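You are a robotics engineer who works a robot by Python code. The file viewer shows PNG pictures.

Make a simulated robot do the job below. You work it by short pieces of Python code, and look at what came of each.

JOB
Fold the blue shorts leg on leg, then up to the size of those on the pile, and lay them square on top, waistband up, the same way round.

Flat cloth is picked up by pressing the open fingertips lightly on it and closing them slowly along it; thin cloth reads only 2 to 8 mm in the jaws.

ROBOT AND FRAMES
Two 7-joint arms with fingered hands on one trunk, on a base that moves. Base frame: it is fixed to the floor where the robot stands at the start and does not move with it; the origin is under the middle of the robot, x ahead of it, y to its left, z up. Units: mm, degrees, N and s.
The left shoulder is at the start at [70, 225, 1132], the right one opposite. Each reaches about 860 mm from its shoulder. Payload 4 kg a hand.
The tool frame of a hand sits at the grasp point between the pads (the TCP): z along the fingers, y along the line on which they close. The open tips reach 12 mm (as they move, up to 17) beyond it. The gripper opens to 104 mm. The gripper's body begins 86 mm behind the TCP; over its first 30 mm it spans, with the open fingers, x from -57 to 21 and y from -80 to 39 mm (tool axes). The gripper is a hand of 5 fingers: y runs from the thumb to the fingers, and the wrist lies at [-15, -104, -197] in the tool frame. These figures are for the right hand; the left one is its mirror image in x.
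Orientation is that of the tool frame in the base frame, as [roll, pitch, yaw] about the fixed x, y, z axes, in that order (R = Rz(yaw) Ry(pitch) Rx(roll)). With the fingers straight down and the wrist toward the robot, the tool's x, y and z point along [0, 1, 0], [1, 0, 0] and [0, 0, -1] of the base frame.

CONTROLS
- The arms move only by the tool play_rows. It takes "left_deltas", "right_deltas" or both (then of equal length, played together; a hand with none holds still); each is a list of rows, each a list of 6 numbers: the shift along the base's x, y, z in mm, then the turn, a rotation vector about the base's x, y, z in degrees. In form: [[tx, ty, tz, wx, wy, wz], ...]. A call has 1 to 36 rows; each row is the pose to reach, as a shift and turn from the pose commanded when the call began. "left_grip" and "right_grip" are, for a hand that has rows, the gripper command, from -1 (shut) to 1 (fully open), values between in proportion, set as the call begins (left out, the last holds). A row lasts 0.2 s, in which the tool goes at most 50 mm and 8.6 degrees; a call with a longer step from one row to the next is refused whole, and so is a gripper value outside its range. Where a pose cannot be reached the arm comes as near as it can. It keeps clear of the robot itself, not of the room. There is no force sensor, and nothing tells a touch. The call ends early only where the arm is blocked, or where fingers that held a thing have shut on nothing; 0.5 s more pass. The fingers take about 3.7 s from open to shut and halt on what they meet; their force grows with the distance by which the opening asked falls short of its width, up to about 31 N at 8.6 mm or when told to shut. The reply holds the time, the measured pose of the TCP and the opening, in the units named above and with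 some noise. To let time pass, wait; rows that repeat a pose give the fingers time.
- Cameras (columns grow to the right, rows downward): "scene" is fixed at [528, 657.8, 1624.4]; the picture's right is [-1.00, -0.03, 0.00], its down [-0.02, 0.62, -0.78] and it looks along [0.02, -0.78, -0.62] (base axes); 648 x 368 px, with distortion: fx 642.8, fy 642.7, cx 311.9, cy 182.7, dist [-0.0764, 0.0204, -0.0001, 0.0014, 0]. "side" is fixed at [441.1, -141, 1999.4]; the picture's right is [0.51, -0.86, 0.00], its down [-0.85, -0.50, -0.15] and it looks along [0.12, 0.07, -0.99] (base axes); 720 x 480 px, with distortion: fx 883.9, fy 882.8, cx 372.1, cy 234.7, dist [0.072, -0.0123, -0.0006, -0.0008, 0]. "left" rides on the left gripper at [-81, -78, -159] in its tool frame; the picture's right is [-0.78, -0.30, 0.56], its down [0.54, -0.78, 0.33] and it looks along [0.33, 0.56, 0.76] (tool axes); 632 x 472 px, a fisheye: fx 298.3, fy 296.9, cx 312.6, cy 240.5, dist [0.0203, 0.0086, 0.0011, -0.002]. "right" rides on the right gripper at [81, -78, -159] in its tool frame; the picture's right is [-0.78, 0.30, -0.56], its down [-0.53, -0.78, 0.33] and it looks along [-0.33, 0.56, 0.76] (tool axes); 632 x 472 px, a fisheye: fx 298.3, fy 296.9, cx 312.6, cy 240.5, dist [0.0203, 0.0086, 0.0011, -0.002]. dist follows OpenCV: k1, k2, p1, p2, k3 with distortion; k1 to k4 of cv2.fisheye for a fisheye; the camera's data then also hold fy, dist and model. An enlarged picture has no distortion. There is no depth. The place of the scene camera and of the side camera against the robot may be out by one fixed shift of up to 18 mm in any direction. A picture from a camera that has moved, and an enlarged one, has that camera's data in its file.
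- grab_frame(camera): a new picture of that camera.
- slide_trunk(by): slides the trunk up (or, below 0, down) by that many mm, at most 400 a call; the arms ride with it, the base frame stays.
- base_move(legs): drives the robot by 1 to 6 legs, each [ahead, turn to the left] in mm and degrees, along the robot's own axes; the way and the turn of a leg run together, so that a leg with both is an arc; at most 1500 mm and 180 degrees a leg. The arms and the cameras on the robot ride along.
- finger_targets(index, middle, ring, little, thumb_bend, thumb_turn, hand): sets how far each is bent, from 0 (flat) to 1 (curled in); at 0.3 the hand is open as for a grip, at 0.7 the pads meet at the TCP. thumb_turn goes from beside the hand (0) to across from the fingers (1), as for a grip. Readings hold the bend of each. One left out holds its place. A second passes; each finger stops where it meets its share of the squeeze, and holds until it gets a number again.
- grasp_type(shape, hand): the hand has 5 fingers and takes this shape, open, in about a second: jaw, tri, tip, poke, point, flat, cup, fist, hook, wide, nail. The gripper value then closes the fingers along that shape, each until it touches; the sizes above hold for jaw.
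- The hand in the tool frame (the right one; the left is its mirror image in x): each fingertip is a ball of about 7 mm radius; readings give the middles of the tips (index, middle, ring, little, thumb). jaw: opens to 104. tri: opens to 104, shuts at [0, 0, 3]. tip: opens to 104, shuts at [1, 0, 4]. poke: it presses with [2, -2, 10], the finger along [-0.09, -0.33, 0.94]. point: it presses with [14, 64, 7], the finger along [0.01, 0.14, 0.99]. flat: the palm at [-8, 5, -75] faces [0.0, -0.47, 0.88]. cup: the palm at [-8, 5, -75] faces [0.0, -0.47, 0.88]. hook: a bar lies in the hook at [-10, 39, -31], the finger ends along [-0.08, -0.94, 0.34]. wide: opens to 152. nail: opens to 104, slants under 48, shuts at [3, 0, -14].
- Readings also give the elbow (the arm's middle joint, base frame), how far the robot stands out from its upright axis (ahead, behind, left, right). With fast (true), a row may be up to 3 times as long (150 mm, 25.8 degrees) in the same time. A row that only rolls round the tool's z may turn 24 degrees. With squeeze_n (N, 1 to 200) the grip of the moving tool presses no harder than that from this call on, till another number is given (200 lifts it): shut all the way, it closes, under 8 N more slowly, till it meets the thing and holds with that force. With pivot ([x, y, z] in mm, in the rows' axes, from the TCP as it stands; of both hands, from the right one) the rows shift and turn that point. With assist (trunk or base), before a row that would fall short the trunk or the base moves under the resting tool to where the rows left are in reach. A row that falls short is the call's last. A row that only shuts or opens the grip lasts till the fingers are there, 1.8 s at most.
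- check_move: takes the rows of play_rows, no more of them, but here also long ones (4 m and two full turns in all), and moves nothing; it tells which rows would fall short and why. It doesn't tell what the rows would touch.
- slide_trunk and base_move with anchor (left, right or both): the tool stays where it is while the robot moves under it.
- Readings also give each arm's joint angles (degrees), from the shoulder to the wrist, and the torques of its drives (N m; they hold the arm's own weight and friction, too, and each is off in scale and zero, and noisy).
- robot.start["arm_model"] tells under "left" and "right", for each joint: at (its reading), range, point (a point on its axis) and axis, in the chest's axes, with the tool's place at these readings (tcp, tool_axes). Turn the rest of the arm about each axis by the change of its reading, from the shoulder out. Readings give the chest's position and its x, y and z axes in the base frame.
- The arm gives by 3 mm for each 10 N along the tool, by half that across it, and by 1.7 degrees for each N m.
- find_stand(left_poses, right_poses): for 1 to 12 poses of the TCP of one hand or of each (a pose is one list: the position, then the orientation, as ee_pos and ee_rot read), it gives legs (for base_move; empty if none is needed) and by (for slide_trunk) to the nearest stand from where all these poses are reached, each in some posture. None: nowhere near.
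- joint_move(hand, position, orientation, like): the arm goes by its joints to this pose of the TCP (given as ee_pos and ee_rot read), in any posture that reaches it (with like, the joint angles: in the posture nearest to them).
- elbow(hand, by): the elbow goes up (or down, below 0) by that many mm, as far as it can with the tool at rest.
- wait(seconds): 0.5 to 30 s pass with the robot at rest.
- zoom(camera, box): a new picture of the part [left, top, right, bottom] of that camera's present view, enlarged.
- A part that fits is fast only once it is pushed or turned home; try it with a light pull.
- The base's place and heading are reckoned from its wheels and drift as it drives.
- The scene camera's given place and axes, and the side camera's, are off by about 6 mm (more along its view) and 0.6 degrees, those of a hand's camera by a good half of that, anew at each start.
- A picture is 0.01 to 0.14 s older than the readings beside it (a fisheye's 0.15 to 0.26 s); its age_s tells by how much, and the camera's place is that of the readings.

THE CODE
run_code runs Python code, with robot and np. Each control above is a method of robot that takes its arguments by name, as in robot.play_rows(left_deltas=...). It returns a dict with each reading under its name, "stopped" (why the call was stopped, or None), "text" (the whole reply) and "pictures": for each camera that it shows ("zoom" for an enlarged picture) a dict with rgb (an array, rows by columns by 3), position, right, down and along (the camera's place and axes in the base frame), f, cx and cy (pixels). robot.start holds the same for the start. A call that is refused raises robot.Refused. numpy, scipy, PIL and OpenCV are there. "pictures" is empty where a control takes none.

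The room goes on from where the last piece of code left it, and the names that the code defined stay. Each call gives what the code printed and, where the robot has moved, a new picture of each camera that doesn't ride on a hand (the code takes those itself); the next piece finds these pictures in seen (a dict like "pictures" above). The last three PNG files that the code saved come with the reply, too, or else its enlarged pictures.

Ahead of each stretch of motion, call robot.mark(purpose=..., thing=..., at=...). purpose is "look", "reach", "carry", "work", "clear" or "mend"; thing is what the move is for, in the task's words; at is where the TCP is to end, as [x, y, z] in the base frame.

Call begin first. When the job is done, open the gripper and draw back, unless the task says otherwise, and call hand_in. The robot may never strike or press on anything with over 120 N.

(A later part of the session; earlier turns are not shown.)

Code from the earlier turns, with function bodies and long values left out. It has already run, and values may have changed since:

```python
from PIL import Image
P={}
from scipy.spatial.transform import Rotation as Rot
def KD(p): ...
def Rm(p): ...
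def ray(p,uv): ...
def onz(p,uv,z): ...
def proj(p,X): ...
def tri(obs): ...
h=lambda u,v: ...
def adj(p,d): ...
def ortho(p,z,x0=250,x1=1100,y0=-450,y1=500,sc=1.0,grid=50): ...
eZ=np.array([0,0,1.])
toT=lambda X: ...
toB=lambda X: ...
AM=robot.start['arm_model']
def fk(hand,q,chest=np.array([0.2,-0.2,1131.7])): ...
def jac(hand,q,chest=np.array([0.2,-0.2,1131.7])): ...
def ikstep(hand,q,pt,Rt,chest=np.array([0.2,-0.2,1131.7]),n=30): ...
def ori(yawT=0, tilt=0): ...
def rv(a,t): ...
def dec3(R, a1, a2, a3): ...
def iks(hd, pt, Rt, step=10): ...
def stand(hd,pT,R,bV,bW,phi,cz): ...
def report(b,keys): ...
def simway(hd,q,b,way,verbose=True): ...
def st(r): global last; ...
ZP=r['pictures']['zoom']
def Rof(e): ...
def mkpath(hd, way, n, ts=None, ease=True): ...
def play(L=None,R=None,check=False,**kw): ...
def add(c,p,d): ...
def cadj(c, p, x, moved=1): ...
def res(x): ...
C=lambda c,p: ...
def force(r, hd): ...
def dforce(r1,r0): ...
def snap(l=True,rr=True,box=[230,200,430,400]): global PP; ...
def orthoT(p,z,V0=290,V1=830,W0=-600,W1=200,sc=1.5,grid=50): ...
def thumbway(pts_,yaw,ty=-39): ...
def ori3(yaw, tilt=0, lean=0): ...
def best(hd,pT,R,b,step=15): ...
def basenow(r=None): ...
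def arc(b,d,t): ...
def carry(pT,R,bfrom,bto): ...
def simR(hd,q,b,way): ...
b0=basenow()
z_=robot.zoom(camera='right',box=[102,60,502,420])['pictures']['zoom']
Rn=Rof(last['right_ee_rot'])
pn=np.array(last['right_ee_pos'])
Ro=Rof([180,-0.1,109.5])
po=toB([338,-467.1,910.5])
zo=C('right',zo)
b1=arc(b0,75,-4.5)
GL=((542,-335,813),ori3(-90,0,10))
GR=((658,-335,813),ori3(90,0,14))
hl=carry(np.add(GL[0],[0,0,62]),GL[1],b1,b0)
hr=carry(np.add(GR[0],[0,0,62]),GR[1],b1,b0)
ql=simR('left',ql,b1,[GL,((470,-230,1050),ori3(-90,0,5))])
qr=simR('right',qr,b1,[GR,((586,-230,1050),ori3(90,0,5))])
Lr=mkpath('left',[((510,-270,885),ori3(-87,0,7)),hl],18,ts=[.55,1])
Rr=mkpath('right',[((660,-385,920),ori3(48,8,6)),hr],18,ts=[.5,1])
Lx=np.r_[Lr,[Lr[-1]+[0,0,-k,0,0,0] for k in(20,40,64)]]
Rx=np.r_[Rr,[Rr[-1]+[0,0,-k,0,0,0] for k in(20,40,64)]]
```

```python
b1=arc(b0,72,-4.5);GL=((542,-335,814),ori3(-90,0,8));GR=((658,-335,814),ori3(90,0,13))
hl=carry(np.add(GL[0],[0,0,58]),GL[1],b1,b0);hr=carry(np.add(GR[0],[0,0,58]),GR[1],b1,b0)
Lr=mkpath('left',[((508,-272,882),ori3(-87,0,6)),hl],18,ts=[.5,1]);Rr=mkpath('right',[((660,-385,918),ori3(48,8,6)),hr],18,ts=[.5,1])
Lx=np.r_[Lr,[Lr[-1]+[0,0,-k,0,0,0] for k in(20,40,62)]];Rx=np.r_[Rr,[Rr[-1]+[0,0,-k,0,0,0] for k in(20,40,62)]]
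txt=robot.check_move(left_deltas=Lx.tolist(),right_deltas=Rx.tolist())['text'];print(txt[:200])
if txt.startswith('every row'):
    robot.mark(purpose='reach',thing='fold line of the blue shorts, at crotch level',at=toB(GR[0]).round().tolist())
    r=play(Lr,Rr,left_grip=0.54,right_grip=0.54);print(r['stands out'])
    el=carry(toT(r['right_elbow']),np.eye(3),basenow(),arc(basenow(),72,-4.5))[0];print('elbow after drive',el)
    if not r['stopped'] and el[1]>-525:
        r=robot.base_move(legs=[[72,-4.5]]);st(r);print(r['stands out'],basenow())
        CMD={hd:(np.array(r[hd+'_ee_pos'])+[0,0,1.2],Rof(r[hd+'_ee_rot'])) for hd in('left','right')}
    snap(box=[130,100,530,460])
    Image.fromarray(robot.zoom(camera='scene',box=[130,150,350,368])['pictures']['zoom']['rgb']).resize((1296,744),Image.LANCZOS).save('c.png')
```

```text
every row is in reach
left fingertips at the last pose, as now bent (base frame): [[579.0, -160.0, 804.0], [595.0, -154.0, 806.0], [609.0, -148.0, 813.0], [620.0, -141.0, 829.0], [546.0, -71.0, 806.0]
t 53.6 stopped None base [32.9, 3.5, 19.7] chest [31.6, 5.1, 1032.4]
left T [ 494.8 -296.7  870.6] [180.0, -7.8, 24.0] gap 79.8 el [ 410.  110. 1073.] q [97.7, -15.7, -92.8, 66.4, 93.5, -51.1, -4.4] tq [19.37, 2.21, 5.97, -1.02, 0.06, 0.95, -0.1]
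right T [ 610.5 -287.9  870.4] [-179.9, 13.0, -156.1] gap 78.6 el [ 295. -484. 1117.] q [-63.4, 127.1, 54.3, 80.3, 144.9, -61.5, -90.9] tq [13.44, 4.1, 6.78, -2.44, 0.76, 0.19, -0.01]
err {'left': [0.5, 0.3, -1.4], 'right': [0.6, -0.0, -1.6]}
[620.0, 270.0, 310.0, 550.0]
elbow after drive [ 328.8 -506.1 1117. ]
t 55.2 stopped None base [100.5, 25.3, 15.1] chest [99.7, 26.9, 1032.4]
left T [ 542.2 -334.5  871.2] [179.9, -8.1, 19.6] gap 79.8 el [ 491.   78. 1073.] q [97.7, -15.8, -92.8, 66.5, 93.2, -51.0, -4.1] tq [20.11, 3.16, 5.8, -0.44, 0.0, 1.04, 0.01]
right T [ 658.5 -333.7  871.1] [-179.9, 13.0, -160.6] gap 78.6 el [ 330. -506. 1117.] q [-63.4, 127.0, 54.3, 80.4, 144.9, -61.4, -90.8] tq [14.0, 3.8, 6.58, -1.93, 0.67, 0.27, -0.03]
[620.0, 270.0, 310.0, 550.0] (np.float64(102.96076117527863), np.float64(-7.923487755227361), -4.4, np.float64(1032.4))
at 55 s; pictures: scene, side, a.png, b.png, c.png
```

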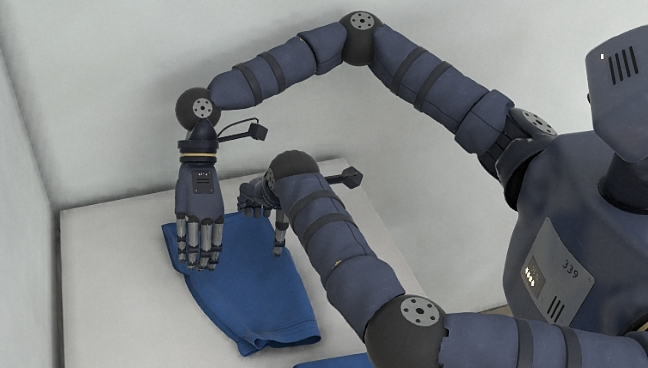

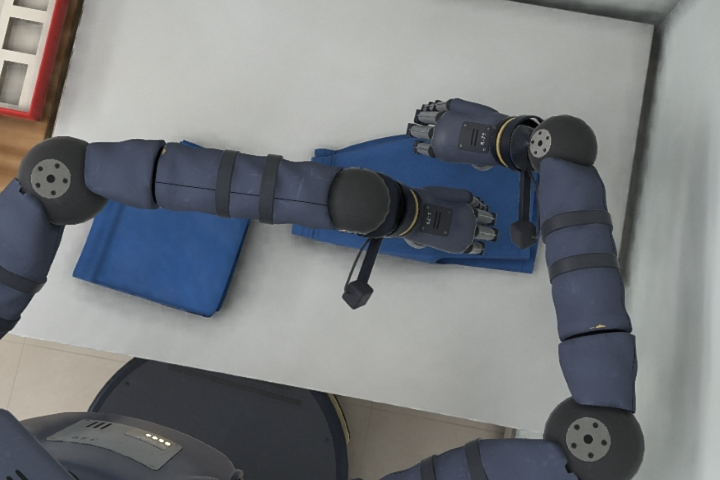

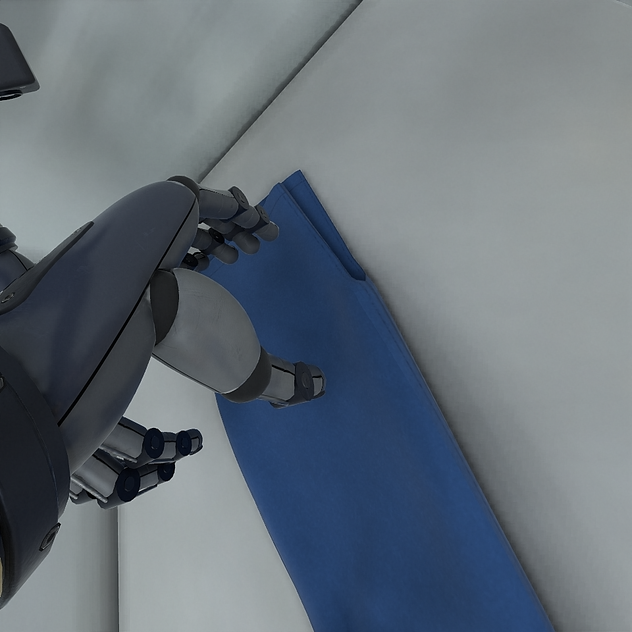

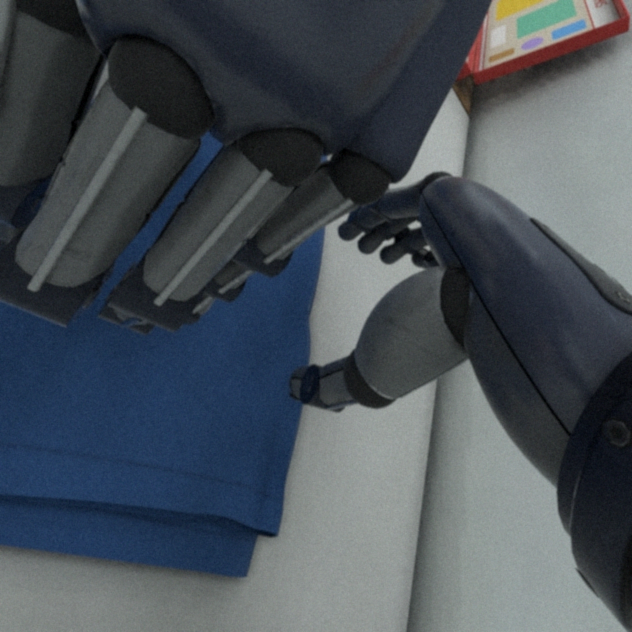

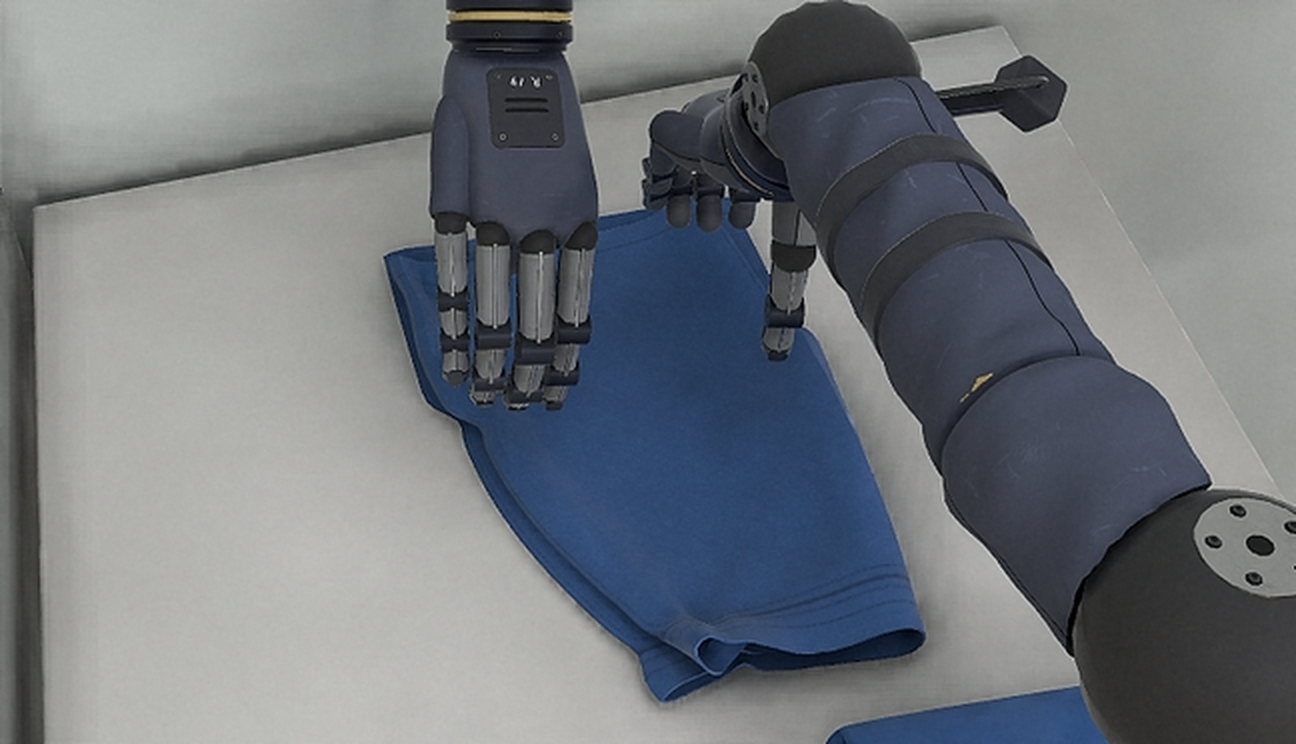

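```python
zl=robot.zoom(camera='left',box=[130,100,530,460])['pictures']['zoom']
print('left cam',toT(onz(C('left',zl),[(300,170),(364,279)],807)),'side',toT(onz(C('side',PP['side']),[(533,272),(437,263)],807)))
print(last['left_fingertips'],last['right_fingertips'])
r0=last
Lr=mkpath('left',[((543,-336,812.5),ori3(-90,1.0,8))],7);Rr=mkpath('right',[((658,-336,812.5),ori3(90,1.3,13))],7)
txt=robot.check_move(left_deltas=Lr.tolist(),right_deltas=Rr.tolist())['text'];print(txt)
if txt.startswith('every row'):
    r=play(Lr,Rr);dforce(r,r0);print(r['left_fingertips'],r['right_fingertips'])
    snap(box=[210,180,450,420])
    Image.fromarray(robot.zoom(camera='scene',box=[160,200,330,330])['pictures']['zoom']['rgb']).resize((1296,744),Image.LANCZOS).save('c.png')
```

```text
left cam [[ 522.5 -466.1  807. ]
 [ 516.  -341.4  807. ]] side [[ 521.7 -469.1  807. ]
 [ 509.3 -338.6  807. ]]
[[-6.3, 46.5, 3.6], [11.0, 46.8, 4.1], [27.1, 48.2, 0.3], [42.3, 47.2, -14.5], [-0.3, -47.9, 2.7]] [[6.0, 46.7, 4.0], [-11.3, 47.1, 4.3], [-28.5, 47.1, 0.4], [-42.1, 48.8, -15.2], [-0.2, -47.9, 2.9]]
every row is in reach
left fingertips at the last pose, as now bent (base frame): [[635.0, -182.0, 807.0], [651.0, -176.0, 809.0], [666.0, -172.0, 816.0], [677.0, -165.0, 831.0], [609.0, -90.0, 807.0]]
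right fingertips at the last pose, as now bent (base frame): [[712.0, -54.0, 807.0], [728.0, -49.0, 811.0], [743.0, -44.0, 818.0], [752.0, -39.0, 836.0], [750.0, -142.0, 807.0]]
t 57.1 stopped None base [100.5, 25.3, 15.1] chest [99.4, 27.1, 1032.5]
left T [ 542.6 -336.3  814.1] [178.9, -7.8, 19.7] gap 79.8 el [ 494.   80. 1024.] q [88.6, -15.5, -92.8, 66.8, 84.1, -48.8, -3.3] tq [17.72, 0.69, 4.08, 0.5, 0.19, 0.3, -0.12]
right T [ 658.6 -335.6  814.8] [178.9, 13.1, -160.6] gap 78.6 el [ 341. -501. 1108.] q [-66.3, 128.8, 47.0, 79.6, 152.2, -55.1, -100.1] tq [11.53, 3.04, 4.17, -1.56, 0.07, 0.15, -0.07]
err {'left': [-0.4, -0.3, 1.6], 'right': [0.6, 0.4, 2.3]}
left dF [-2.3 -2.3 -5.5] dtq [-2.4 -2.5 -1.7  0.9  0.2 -0.7 -0.1]
right dF [-1.  -1.5 -4.6] dtq [-2.5 -0.8 -2.4  0.4 -0.6 -0.1 -0. ]
[[-6.3, 46.5, 3.6], [11.0, 46.8, 4.1], [27.1, 48.2, 0.3], [42.3, 47.2, -14.5], [1.1, -48.0, 3.2]] [[6.0, 46.7, 4.0], [-11.3, 47.1, 4.3], [-28.5, 47.1, 0.4], [-42.1, 48.8, -15.2], [-0.2, -47.9, 2.9]]
at 57 s; pictures: scene, side, a.png, b.png, c.png
```

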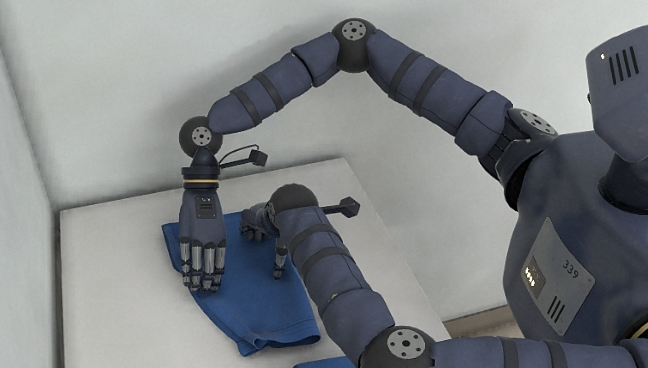

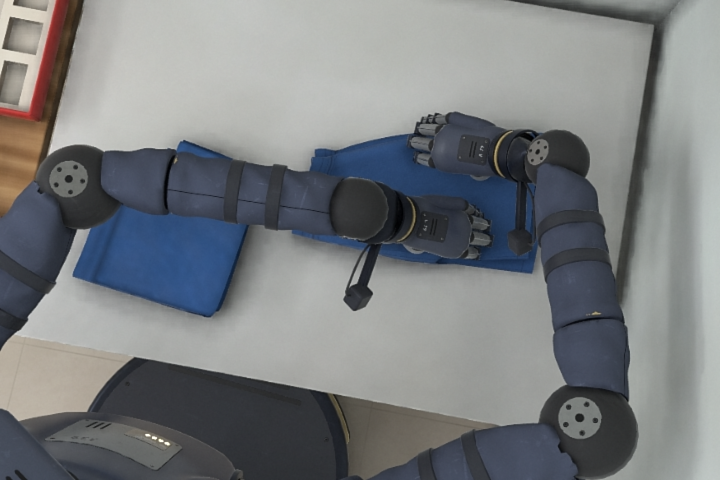

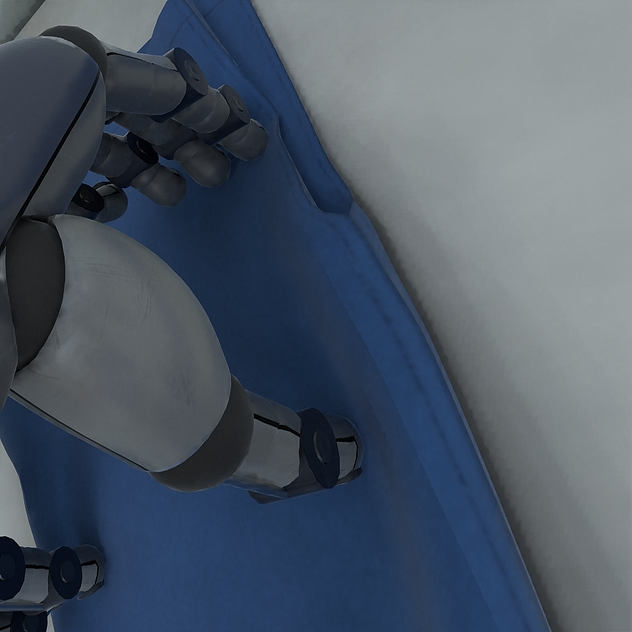

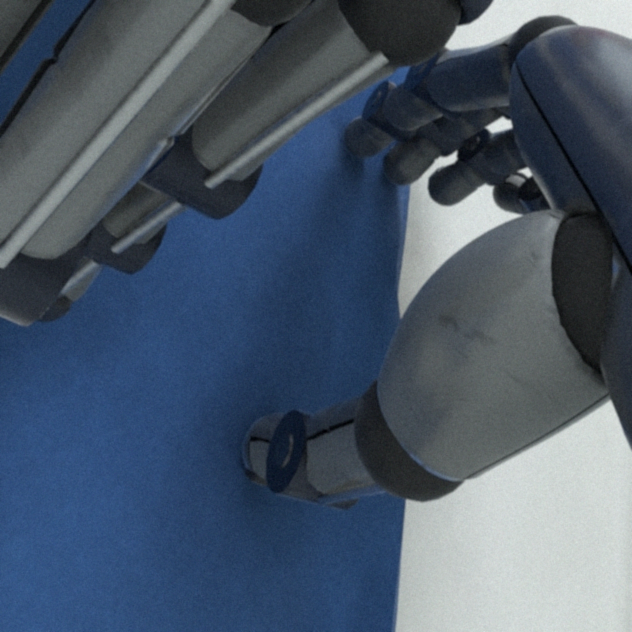

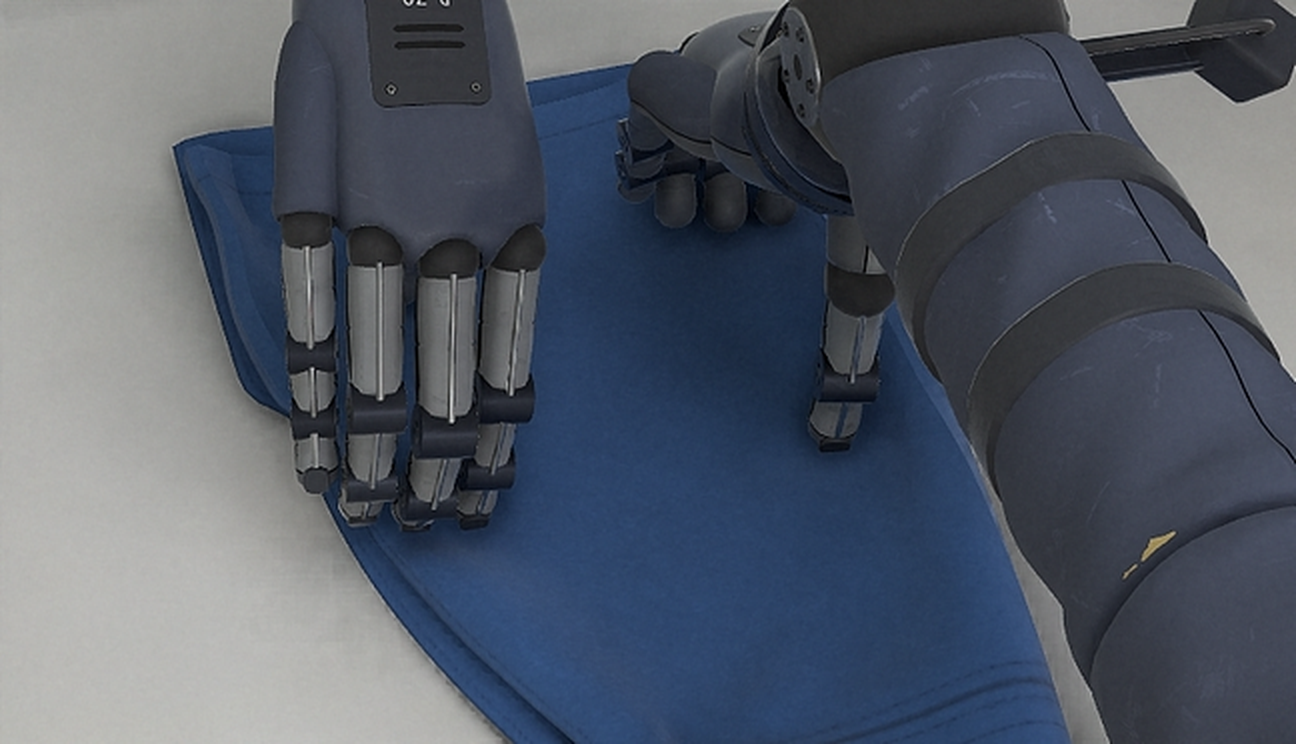

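```python
robot.mark(purpose='work',thing='blue shorts: pinch up the fold line at crotch level',at=toB(GR[0]).round().tolist())
r1=last;PPa=PP
d=np.array([[0,0,-0.7,0,0,0.]]*7)
r=play(d,d,left_grip=-0.1,right_grip=-0.1);dforce(r,r1);print(r['left_fingertips'],r['right_fingertips'])
snap(box=[210,180,450,420])
Image.fromarray(robot.zoom(camera='scene',box=[130,190,350,368])['pictures']['zoom']['rgb']).resize((1296,744),Image.LANCZOS).save('c.png')
```

```text
t 60.0 stopped None base [100.6, 25.3, 15.1] chest [98.8, 27.2, 1032.3]
left T [ 542.8 -337.1  814.9] [178.5, -8.1, 19.4] gap 18.3 el [ 494.   80. 1023.] q [88.5, -15.5, -92.6, 66.7, 84.1, -48.6, -4.0] tq [16.43, 0.85, 3.01, 1.18, 0.24, -0.59, -0.15]
right T [ 658.3 -334.5  815.5] [178.5, 13.3, -160.7] gap 18.6 el [ 341. -502. 1107.] q [-66.4, 128.6, 47.2, 79.7, 152.4, -55.0, -100.3] tq [10.1, 2.95, 3.45, -2.73, -0.38, 0.22, -0.16]
err {'left': [-0.2, -1.1, 3.1], 'right': [0.3, 1.5, 3.7]}
left dF [-2.   2.9 -1.8] dtq [-1.3  0.2 -1.1  0.7  0.  -0.9 -0. ]
right dF [ 2.9 -0.8 -3.6] dtq [-1.4 -0.1 -0.7 -1.2 -0.5  0.1 -0.1]
[[-6.7, 15.0, 3.5], [11.3, 16.7, 3.1], [26.8, 10.1, 1.0], [41.6, 13.0, -12.1], [-0.4, -15.4, 2.0]] [[5.6, 16.3, 3.5], [-11.1, 14.3, 3.7], [-27.8, 10.1, 1.0], [-42.9, 12.9, -12.0], [-0.6, -15.9, 1.5]]
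at 60 s; pictures: scene, side, a.png, b.png, c.png
```

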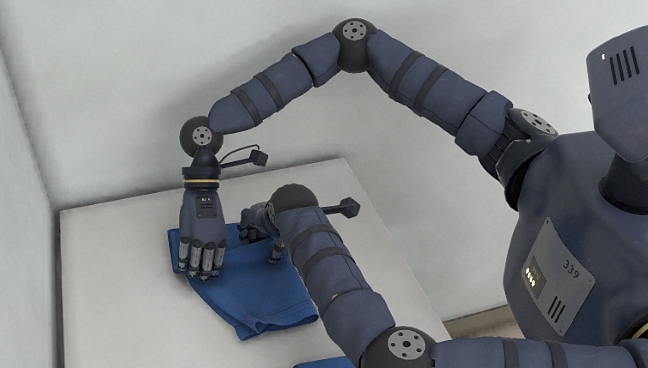

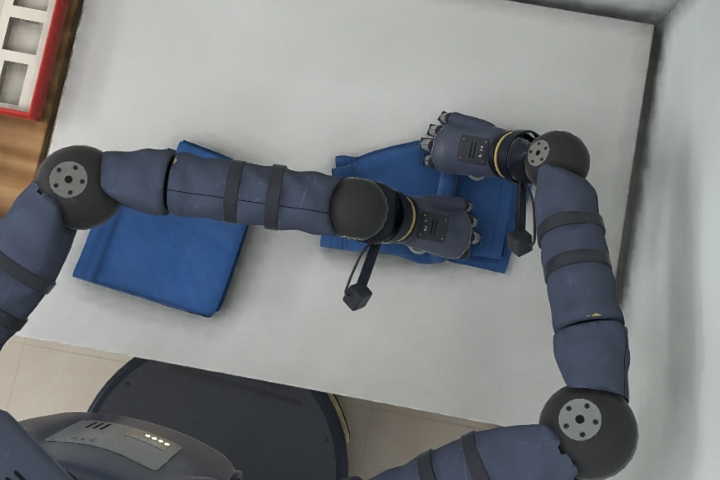

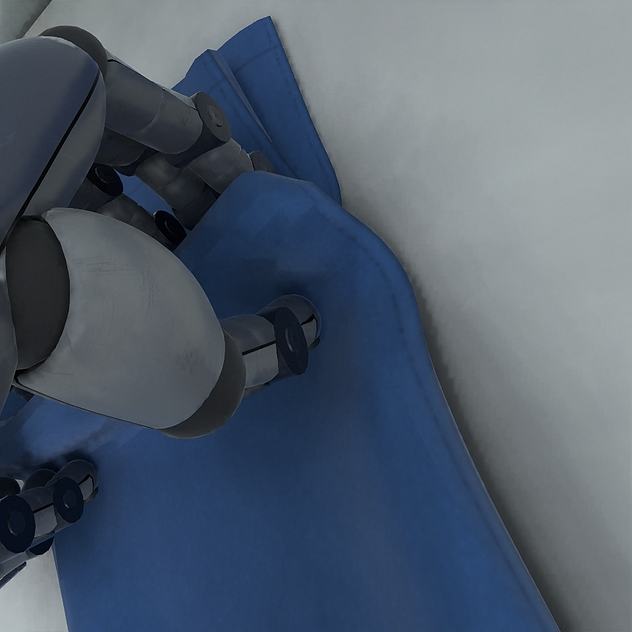

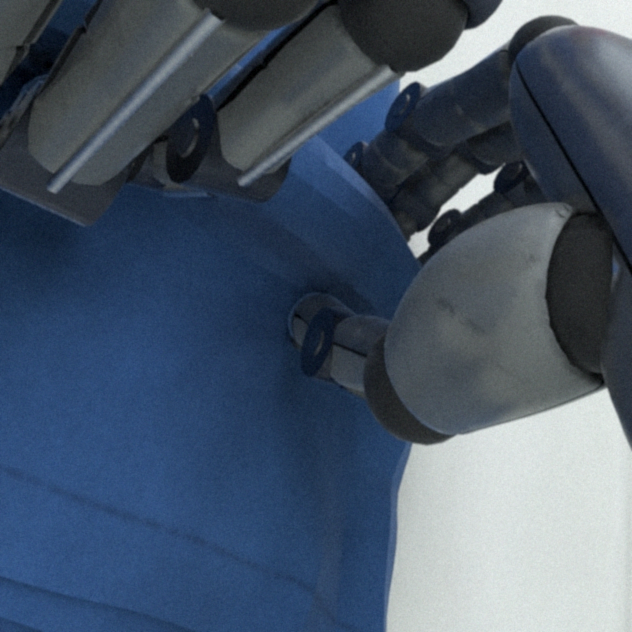

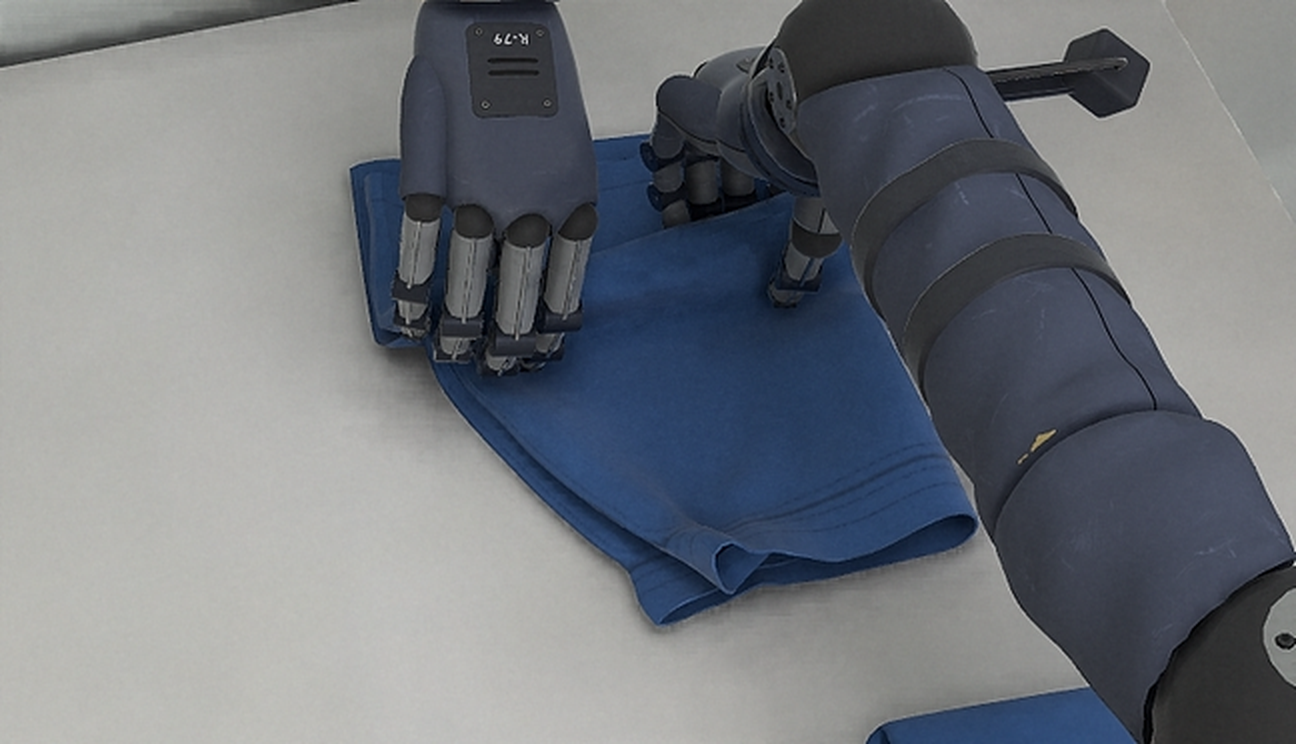

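```python
d=np.array([[0,0,0.3*k,0,0,0.] for k in range(1,7)])
r=play(d,d,left_grip=-1,right_grip=-1);print(r['left_fingertips'],r['right_fingertips'])
if not r['stopped']:
    robot.mark(purpose='work',thing='blue shorts: lift at the fold line so the legs fold against the waist half',at=toB([590,-235,1060]).round().tolist())
    Lr=mkpath('left',[((533,-330,885),ori3(-90,0,7))],8);Rr=mkpath('right',[((649,-330,885),ori3(90,0,11))],8)
    txt=robot.check_move(left_deltas=Lr.tolist(),right_deltas=Rr.tolist())['text'];print(txt[:100])
    if txt.startswith('every row'):
        r=play(Lr,Rr);print(r['left_fingertips'],r['right_fingertips'])
snap(box=[160,130,500,470])
Image.fromarray(robot.zoom(camera='scene',box=[130,170,350,350])['pictures']['zoom']['rgb']).resize((1296,744),Image.LANCZOS).save('c.png')
```

```text
t 61.9 stopped None base [100.6, 25.3, 15.1] chest [99.1, 27.4, 1032.2]
left T [ 542.6 -336.3  815.6] [178.6, -8.0, 19.3] gap 3.9 el [ 494.   81. 1024.] q [88.6, -15.4, -92.6, 67.0, 84.1, -48.8, -4.0] tq [16.94, 1.12, 3.75, 0.55, -0.01, 0.05, -0.18]
right T [ 659.7 -334.9  817.2] [178.5, 13.4, -160.8] gap 6.0 el [ 340. -501. 1107.] q [-66.3, 128.6, 47.3, 79.5, 152.4, -55.0, -100.2] tq [10.03, 2.61, 2.71, -1.62, -0.44, -0.35, -0.08]
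err {'left': [-0.4, -0.3, 2.0], 'right': [1.7, 1.1, 3.6]}
[[-5.3, 10.4, 4.7], [12.0, 10.8, 3.8], [27.7, 6.2, 1.0], [43.3, 6.5, -11.7], [0.2, -6.8, 2.1]] [[13.5, 9.7, 3.2], [-12.1, 10.1, 4.3], [-27.7, 5.0, 1.0], [-41.8, 6.1, -12.2], [3.7, -8.0, 1.7]]
every row is in reach
left fingertips at the last pose, as now bent (base frame): [[611.0, -144.0, 8
t 64.1 stopped None base [100.6, 25.3, 15.1] chest [100.8, 26.9, 1031.7]
left T [ 534.  -330.   883.3] [179.8, -7.1, 19.5] gap 2.4 el [ 494.   84. 1064.] q [95.7, -14.7, -87.6, 68.9, 89.2, -55.5, -2.5] tq [19.62, 2.26, 5.9, -0.04, 0.15, 1.03, -0.02]
right T [ 649.9 -330.7  883. ] [179.9, 10.9, -160.4] gap 0.9 el [ 329. -496. 1143.] q [-56.5, 129.7, 45.1, 81.0, 151.9, -61.7, -92.6] tq [13.51, 4.27, 6.8, -2.97, 0.82, 0.33, -0.09]
err {'left': [1.0, 0.0, -1.7], 'right': [0.9, -0.7, -2.0]}
[[-5.4, 10.2, 4.1], [10.7, 9.9, 3.5], [28.2, 4.9, 1.6], [42.7, 4.3, -12.3], [0.7, -7.0, 1.5]] [[8.2, 12.9, 4.9], [-7.3, 7.3, 6.8], [-26.9, 0.7, 1.3], [-42.2, 2.7, -12.1], [5.5, -5.8, 0.8]]
at 69 s; pictures: scene, side, a.png, b.png, c.png
```

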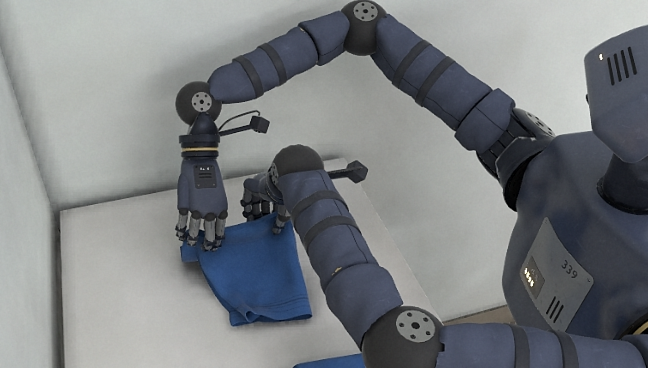

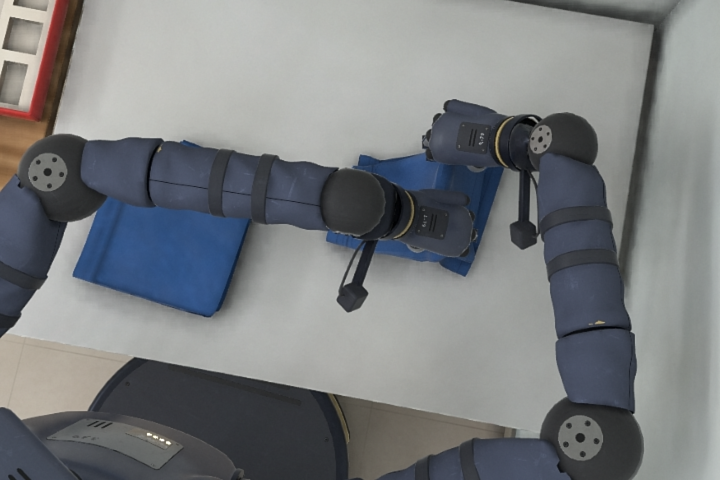

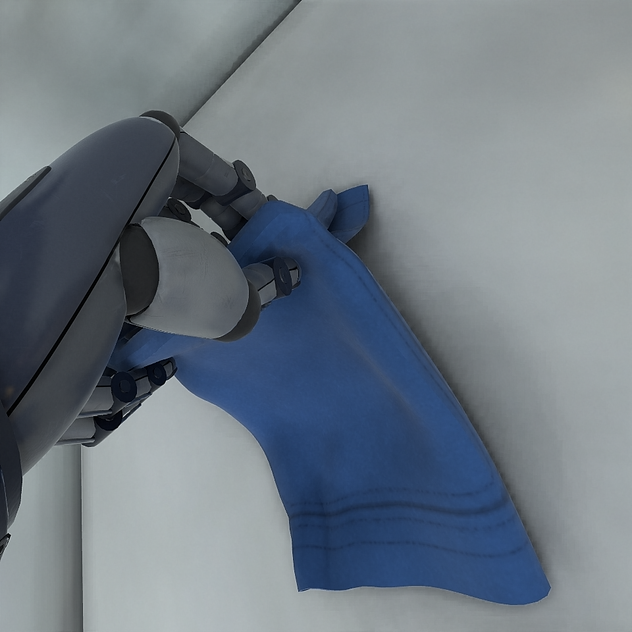

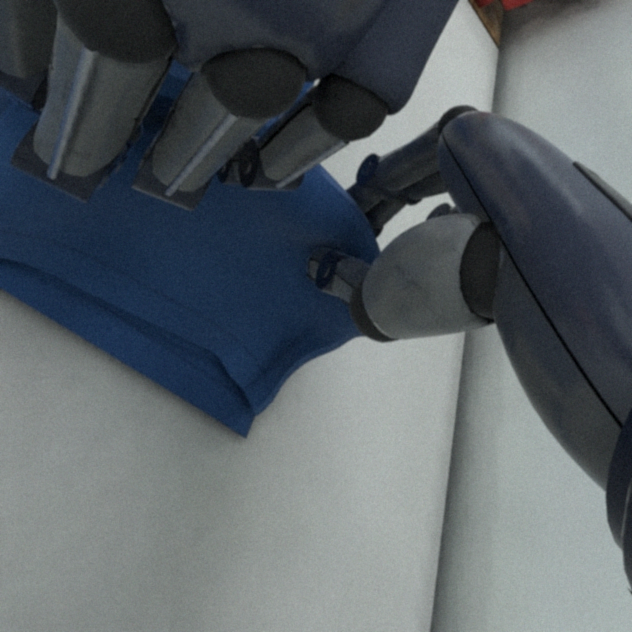

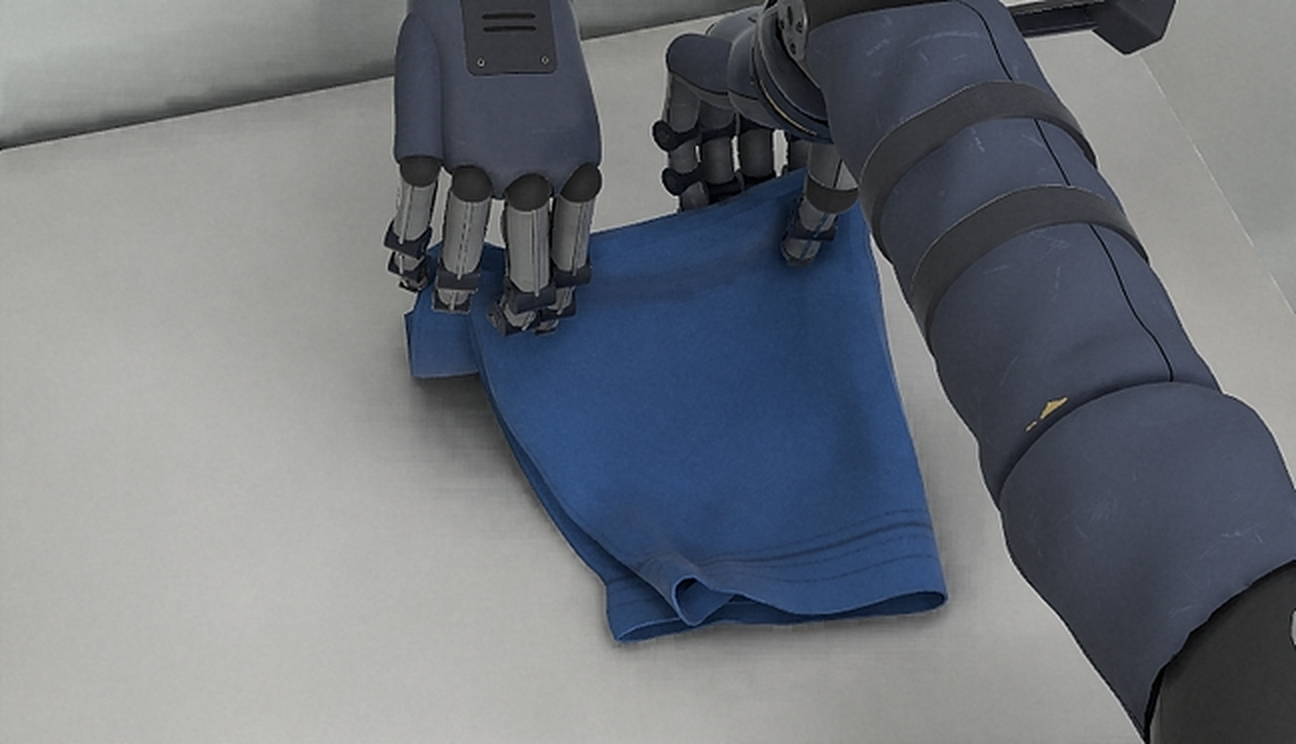

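```python
PO=np.array([398.,128.5,0]);PA=np.radians(-6.2);pa=np.array([np.sin(PA),-np.cos(PA),0]);pc=np.array([np.cos(PA),np.sin(PA),0])
def pile(a,c,z):return PO+pa*a+pc*c+[0,0,z]
def toP(T):
    d=np.array(T)-PO;return np.stack([d@pa,d@pc,d[...,2]],-1)
def pair(a,z,t,ll=7,lr=9,c0=35,sp=115.5,yaw=-6.2,tl=None):
    Rz=rv(eZ,np.radians(yaw))
    return (pile(a,c0,z),Rz@ori3(-90,-t if tl is None else -tl,ll)),(pile(a,c0+sp,z),Rz@ori3(90,t,lr))
b0=basenow()
lay=[(-20,1045,12),(0,992,18),(35,957,20),(85,940,20),(130,912,20),(162,880,20)]
for leg in[(-45,28),(-30,25),(-60,28)]:
    b2=arc(b0,*leg);print(leg,np.round(b2))
    L0,R0=pair(*lay[0]);l1=carry(*L0,b2,b0);r1_=carry(*R0,b2,b0)
    ql=simR('left',last['left_joint angles'],b0,[l1]);qr=simR('right',last['right_joint angles'],b0,[r1_])
    simR('left',ql,b2,[pair(*x)[0] for x in lay[2::3]]+[pair(197,885,0)[0],pair(197,960,0)[0]]);simR('right',qr,b2,[pair(*x)[1] for x in lay[2::3]]+[pair(197,885,0)[1],pair(197,960,0)[1]])
r=robot.wait(seconds=0.5) if False else None
```

```text
(-45, 28) [  60.  -16.   24. 1032.]
left [ 510.  -43. 1045.] [106.  22. -68.  96. 119. -91. -37.] 0.0 el [ 498.  291. 1125.] minW 0 margin 24
right [ 606. -108. 1045.] [-24. 147.  38. 109. 154. -25. -30.] 14.6 el [ 273. -417. 1284.] minW -497 margin 0
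left [429.  90. 957.] [103.  14. -78. 104. 108. -83. -27.] 0.0 el [ 299.  400. 1111.] minW 0 margin 32
left [415. -36. 880.] [100.  -5. -86. 101.  98. -73. -14.] 0.0 el [ 349.  301. 1091.] minW 0 margin 18
left [412. -71. 885.] [ 90.   0. -81. 104.  97. -61. -19.] 0.0 el [ 344.  333. 1037.] minW 0 margin 23
left [412. -71. 960.] [ 97.  -1. -74. 100. 105. -67. -19.] 0.0 el [ 343.  326. 1077.] minW 0 margin 22
right [544.  77. 957.] [-28. 134.  30. 125. 145.  -8. -38.] 0.0 el [ 422. -354. 1232.] minW -354 margin 13
right [530. -49. 880.] [ -3. 107.  -6. 133. 132. -18. -51.] 0.0 el [ 364. -473. 1125.] minW -473 margin 11
right [526. -84. 885.] [ -6. 129.  -2. 134. 134. -22. -41.] 0.0 el [ 353. -412. 1237.] minW -469 margin 10
right [526. -84. 960.] [  4. 129.   3. 129. 142. -36. -40.] 0.0 el [ 321. -426. 1241.] minW -426 margin 15
(-30, 25) [  75.  -12.   21. 1032.]
left [ 497.  -18. 1045.] [106.  26. -68. 102. 120. -90. -33.] 0.0 el [ 490.  318. 1124.] minW 0 margin 25
right [ 596.  -78. 1045.] [-26. 147.  42. 110. 153. -24. -28.] 26.3 el [ 279. -416. 1281.] minW -496 margin 0
left [429.  90. 957.] [104.  18. -77. 110. 109. -83. -23.] 0.0 el [ 321.  409. 1113.] minW 0 margin 32
left [415. -36. 880.] [101.  -2. -86. 105.  97. -73.  -9.] 0.0 el [ 375.  304. 1095.] minW 0 margin 21
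left [412. -71. 885.] [ 91.   3. -82. 109.  95. -60. -13.] 0.0 el [ 370.  339. 1041.] minW 0 margin 26
left [412. -71. 960.] [ 98.   2. -74. 105. 103. -66. -14.] 0.0 el [ 369.  332. 1082.] minW 0 margin 25
right [544.  77. 957.] [-30. 137.  33. 126. 144.  -7. -36.] 0.0 el [ 427. -354. 1237.] minW -354 margin 10
right [530. -49. 880.] [-14. 108.   5. 134. 130. -17. -49.] 0.0 el [ 371. -475. 1130.] minW -475 margin 10
right [526. -84. 885.] [-10. 130.   4. 135. 133. -21. -38.] 0.0 el [ 359. -414. 1240.] minW -471 margin 9
right [526. -84. 960.] [  0. 129.   9. 130. 141. -36. -38.] 0.0 el [ 327. -431. 1241.] minW -431 margin 14
(-60, 28) [  45.  -18.   24. 1032.]
left [ 524.  -47. 1045.] [106.  20. -69.  93. 119. -91. -40.] 0.0 el [ 500.  284. 1124.] minW 0 margin 24
right [ 620. -112. 1045.] [-26. 147.  39. 106. 155. -26. -32.] 15.0 el [ 282. -417. 1279.] minW -496 margin 0
left [429.  90. 957.] [103.  13. -78. 101. 108. -84. -30.] 0.0 el [ 287.  394. 1109.] minW 0 margin 31
left [415. -36. 880.] [100.  -6. -86.  98.  98. -74. -17.] 0.0 el [ 335.  297. 1088.] minW 0 margin 17
left [412. -71. 885.] [ 90.  -0. -81. 101.  98. -62. -22.] 0.0 el [ 330.  329. 1034.] minW 0 margin 23
left [412. -71. 960.] [ 97.  -2. -74.  97. 105. -68. -21.] 0.0 el [ 330.  321. 1075.] minW 0 margin 21
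right [544.  77. 957.] [-31. 133.  32. 122. 146. -10. -40.] 0.0 el [ 416. -355. 1225.] minW -355 margin 14
right [530. -49. 880.] [-10. 106.   1. 131. 132. -19. -52.] 0.0 el [ 359. -472. 1120.] minW -472 margin 13
right [526. -84. 885.] [ -9. 128.   1. 131. 134. -23. -41.] 0.0 el [ 349. -413. 1231.] minW -469 margin 13
right [526. -84. 960.] [  1. 128.   6. 126. 141. -37. -40.] 0.0 el [ 319. -426. 1237.] minW -426 margin 18
at 69 s; pictures: none, as the robot has not moved
```

```python
leg=(-55,31);b2=arc(b0,*leg)
L0,R0=pair(-15,1048,17);l1=carry(*L0,b2,b0);r1_=carry(*R0,b2,b0);print(l1[0],r1_[0])
def both(way,n,ts=None,ease=True):
    # way: list of (leftpose,rightpose); the right hand's place follows the left so the span keeps its length
    Lr=mkpath('left',[w[0] for w in way],n,ts=ts,ease=ease);Rr=mkpath('right',[w[1] for w in way],n,ts=ts,ease=ease)
    sp=np.linalg.norm((CMD['right'][0]+Rr[:,:3])-(CMD['left'][0]+Lr[:,:3]),axis=1);print('span',sp.min().round(1),sp.max().round(1))
    return Lr,Rr
def pairT(V,W,z,yaw,t,ll=7,lr=10,sp=115.5):
    Rz=rv(eZ,np.radians(yaw));p=np.array([V,W,z],float)
    return (p,Rz@ori3(-90,-t,ll)),(p+Rz@[sp,0,0],Rz@ori3(90,t,lr))
way=[pairT(526,-322,970,-2,0),pairT(520,-235,1040,-12,5),pairT(520,-150,1048,-25,11),(l1,r1_)]
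Lr,Rr=both(way,20,ts=[.27,.55,.78,1])
txt=robot.check_move(left_deltas=Lr.tolist(),right_deltas=Rr.tolist())['text'];print(txt[:300])
if txt.startswith('every row'):
    r=play(Lr,Rr);print(r['left_fingertips'],r['right_fingertips'],r['stands out'])
    snap(box=[130,100,530,470])
    Image.fromarray(robot.zoom(camera='scene',box=[180,150,450,368])['pictures']['zoom']['rgb']).resize((1296,744),Image.LANCZOS).save('c.png')
```

```text
[ 514.5  -70.2 1048. ] [ 606.5 -140.  1048. ]
span 115.0 116.0
every row is in reach
left fingertips at the last pose, as now bent (base frame): [[502.0, 99.0, 1039.0], [518.0, 94.0, 1041.0], [534.0, 93.0, 1048.0], [546.0, 86.0, 1062.0], [511.0, 114.0, 1047.0]]
right fingertips at the last pose, as now bent (base frame): [[616.0, 86.0, 1044.0], [628.0, 77.0, 10
t 75.7 stopped None base [100.6, 25.3, 15.1] chest [100.4, 27.3, 1033.0]
left T [ 514.6  -70.  1046.6] [-162.8, -6.9, -17.9] gap 2.1 el [ 489.  261. 1166.] q [113.7, 16.1, -77.8, 91.0, 122.3, -88.0, -42.0] tq [19.69, 2.49, 5.75, -3.43, 0.47, 0.29, -0.08]
right T [ 606.2 -139.8 1046.4] [162.9, 8.8, 162.6] gap 0.9 el [ 275. -468. 1239.] q [-30.3, 135.7, 46.9, 112.7, 130.9, -26.8, -14.5] tq [10.05, 3.78, 5.74, -5.44, 0.07, 0.9, -0.08]
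err {'left': [0.2, 0.2, -1.4], 'right': [-0.3, 0.2, -1.6]}
[[-4.9, 10.4, 4.9], [10.7, 9.5, 4.0], [27.5, 3.8, 0.2], [42.7, 4.3, -12.3], [-2.4, -8.3, 2.0]] [[8.2, 12.9, 4.9], [-6.1, 9.2, 6.3], [-26.9, 0.7, 1.3], [-42.2, 2.7, -12.1], [3.5, -6.5, 1.2]] [560.0, 270.0, 360.0, 520.0]
at 80 s; pictures: scene, side, a.png, b.png, c.png
```

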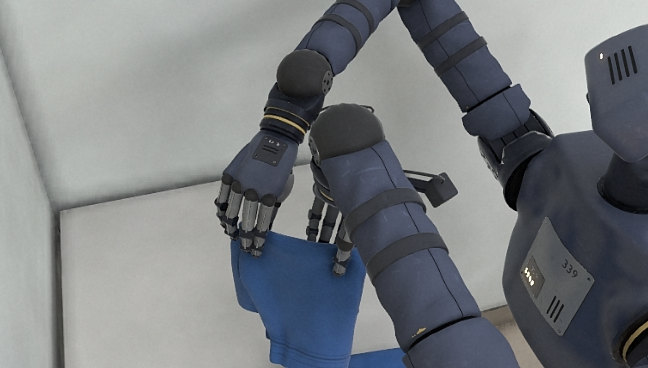

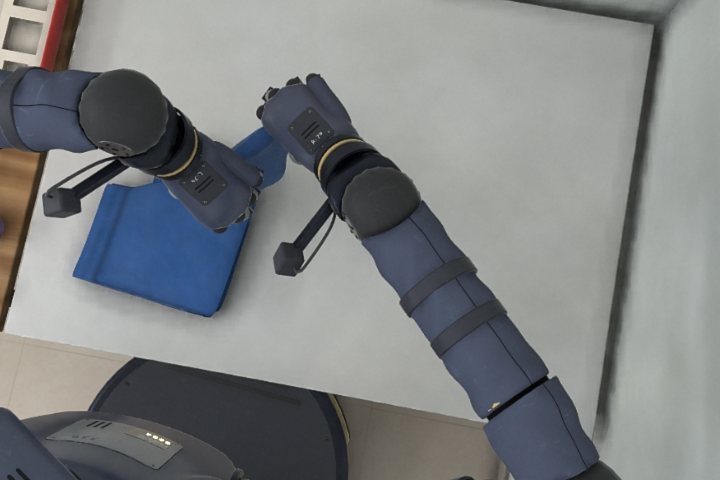

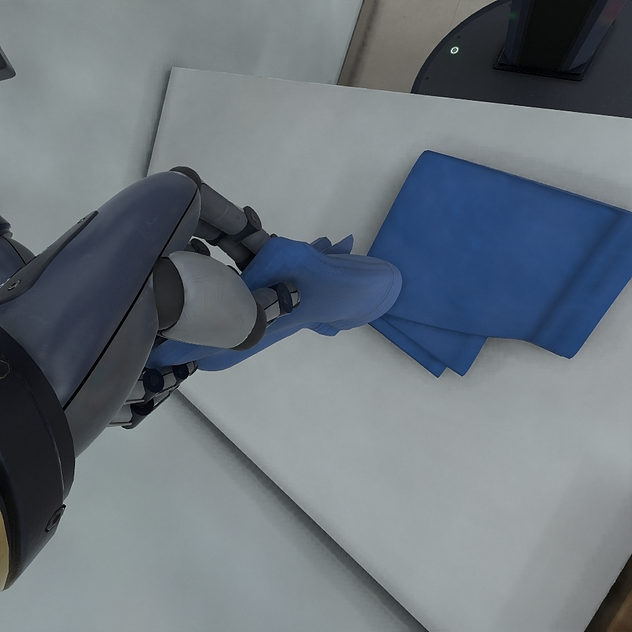

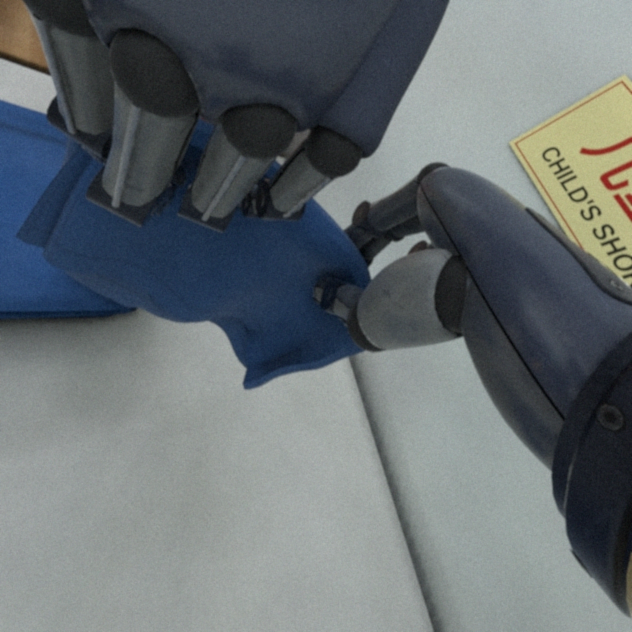

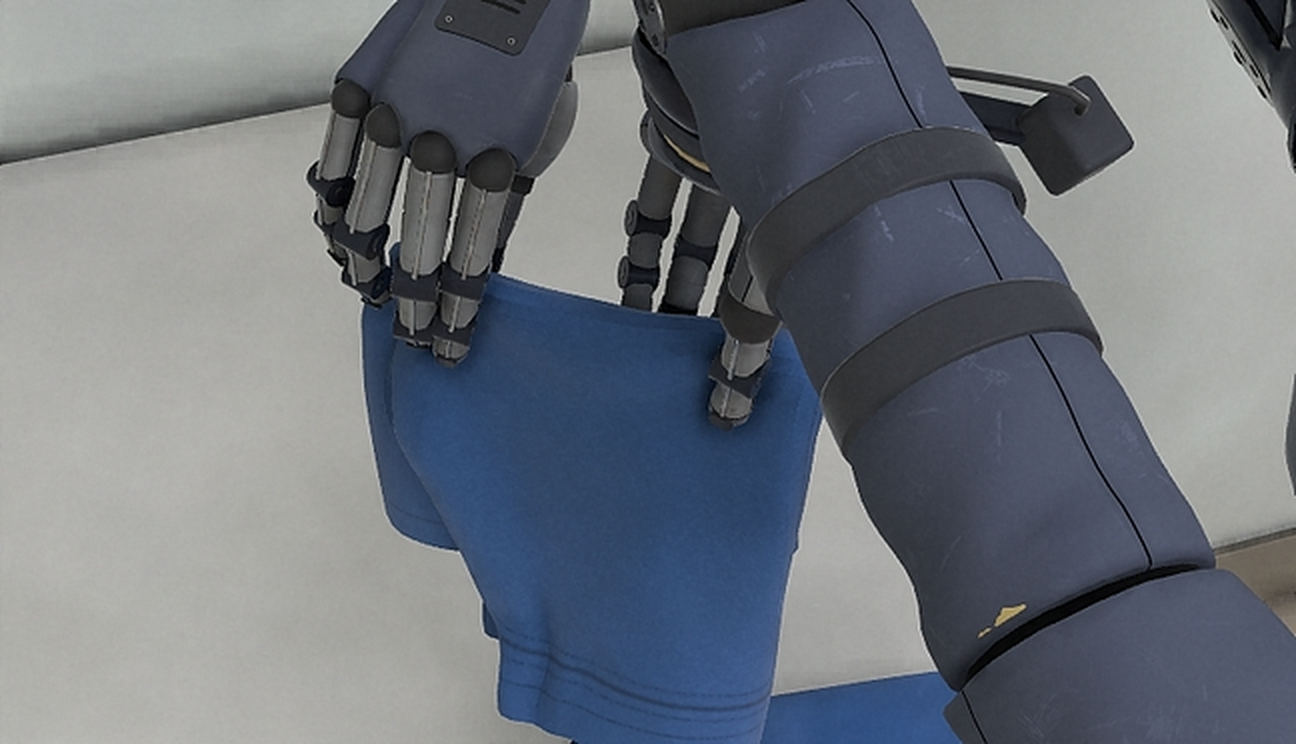

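```python
zl=robot.zoom(camera='left',box=[130,100,530,470])['pictures']['zoom'];zlc=C('left',zl);zs=C('side',ZP)
for k,a_,b_ in[('fold_near',(427,151),(452,429)),('wb_far',(570,358),(217,125)),('hem1',(463,376),(348,43)),('hem2',(439,377),(382,26))]:
    X,e=tri([(zlc,a_),(zs,b_)]);print(k,toT(X),toP(toT(X)),e)
robot.mark(purpose='carry',thing='folded blue shorts onto the pile',at=toB(pile(162,150,880)).round().tolist())
r=robot.base_move(legs=[list(leg)]);st(r);print(r['stands out'],basenow())
CMD={hd:(np.array(r[hd+'_ee_pos'])+[0,0,1.2],Rof(r[hd+'_ee_rot'])) for hd in('left','right')}
print({hd:toP(toT(CMD[hd][0])) for hd in CMD})
snap(box=[130,100,530,470])
ZL=robot.zoom(camera='left',box=[130,100,530,470])['pictures']['zoom']
Image.fromarray(robot.zoom(camera='side',box=[0,100,300,340])['pictures']['zoom']['rgb']).save('c.png')
```

```text
fold_near [381.2 -57.7 834.5] [187.    3.4 834.5] [1.7, 1.7]
wb_far [526.9 112.5 851.6] [  2.  129.8 851.6] [1.6, 1.6]
hem1 [591.8  52.7 836.9] [ 54.4 200.9 836.9] [1.9, 1.9]
hem2 [605.3  34.7 838. ] [ 70.9 216.2 838. ] [1.7, 1.7]
t 82.6 stopped None base [53.0, 2.0, 45.3] chest [52.3, -0.2, 1033.1]
left T [ 436.   136.  1046.1] [-163.2, -6.8, 12.9] gap 2.1 el [ 247.  409. 1165.] q [113.5, 16.2, -77.7, 90.9, 122.3, -87.7, -41.7] tq [19.53, 2.48, 5.75, -2.84, 0.36, 0.5, -0.02]
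right T [ 550.2  122.1 1045.9] [162.9, 8.8, -167.1] gap 0.9 el [ 429. -328. 1239.] q [-30.5, 135.7, 47.0, 112.6, 130.9, -26.8, -14.6] tq [10.31, 3.7, 5.8, -5.03, 0.04, 1.04, -0.02]
[560.0, 270.0, 370.0, 520.0] (np.float64(49.233388612274176), np.float64(-17.646627036144654), 25.799999999999997, np.float64(1033.1))
{'left': array([ -11.5,   37. , 1047.3]), 'right': array([ -10.1,  152. , 1047.1])}
at 84 s; pictures: scene, side, a.png, b.png, c.png
```

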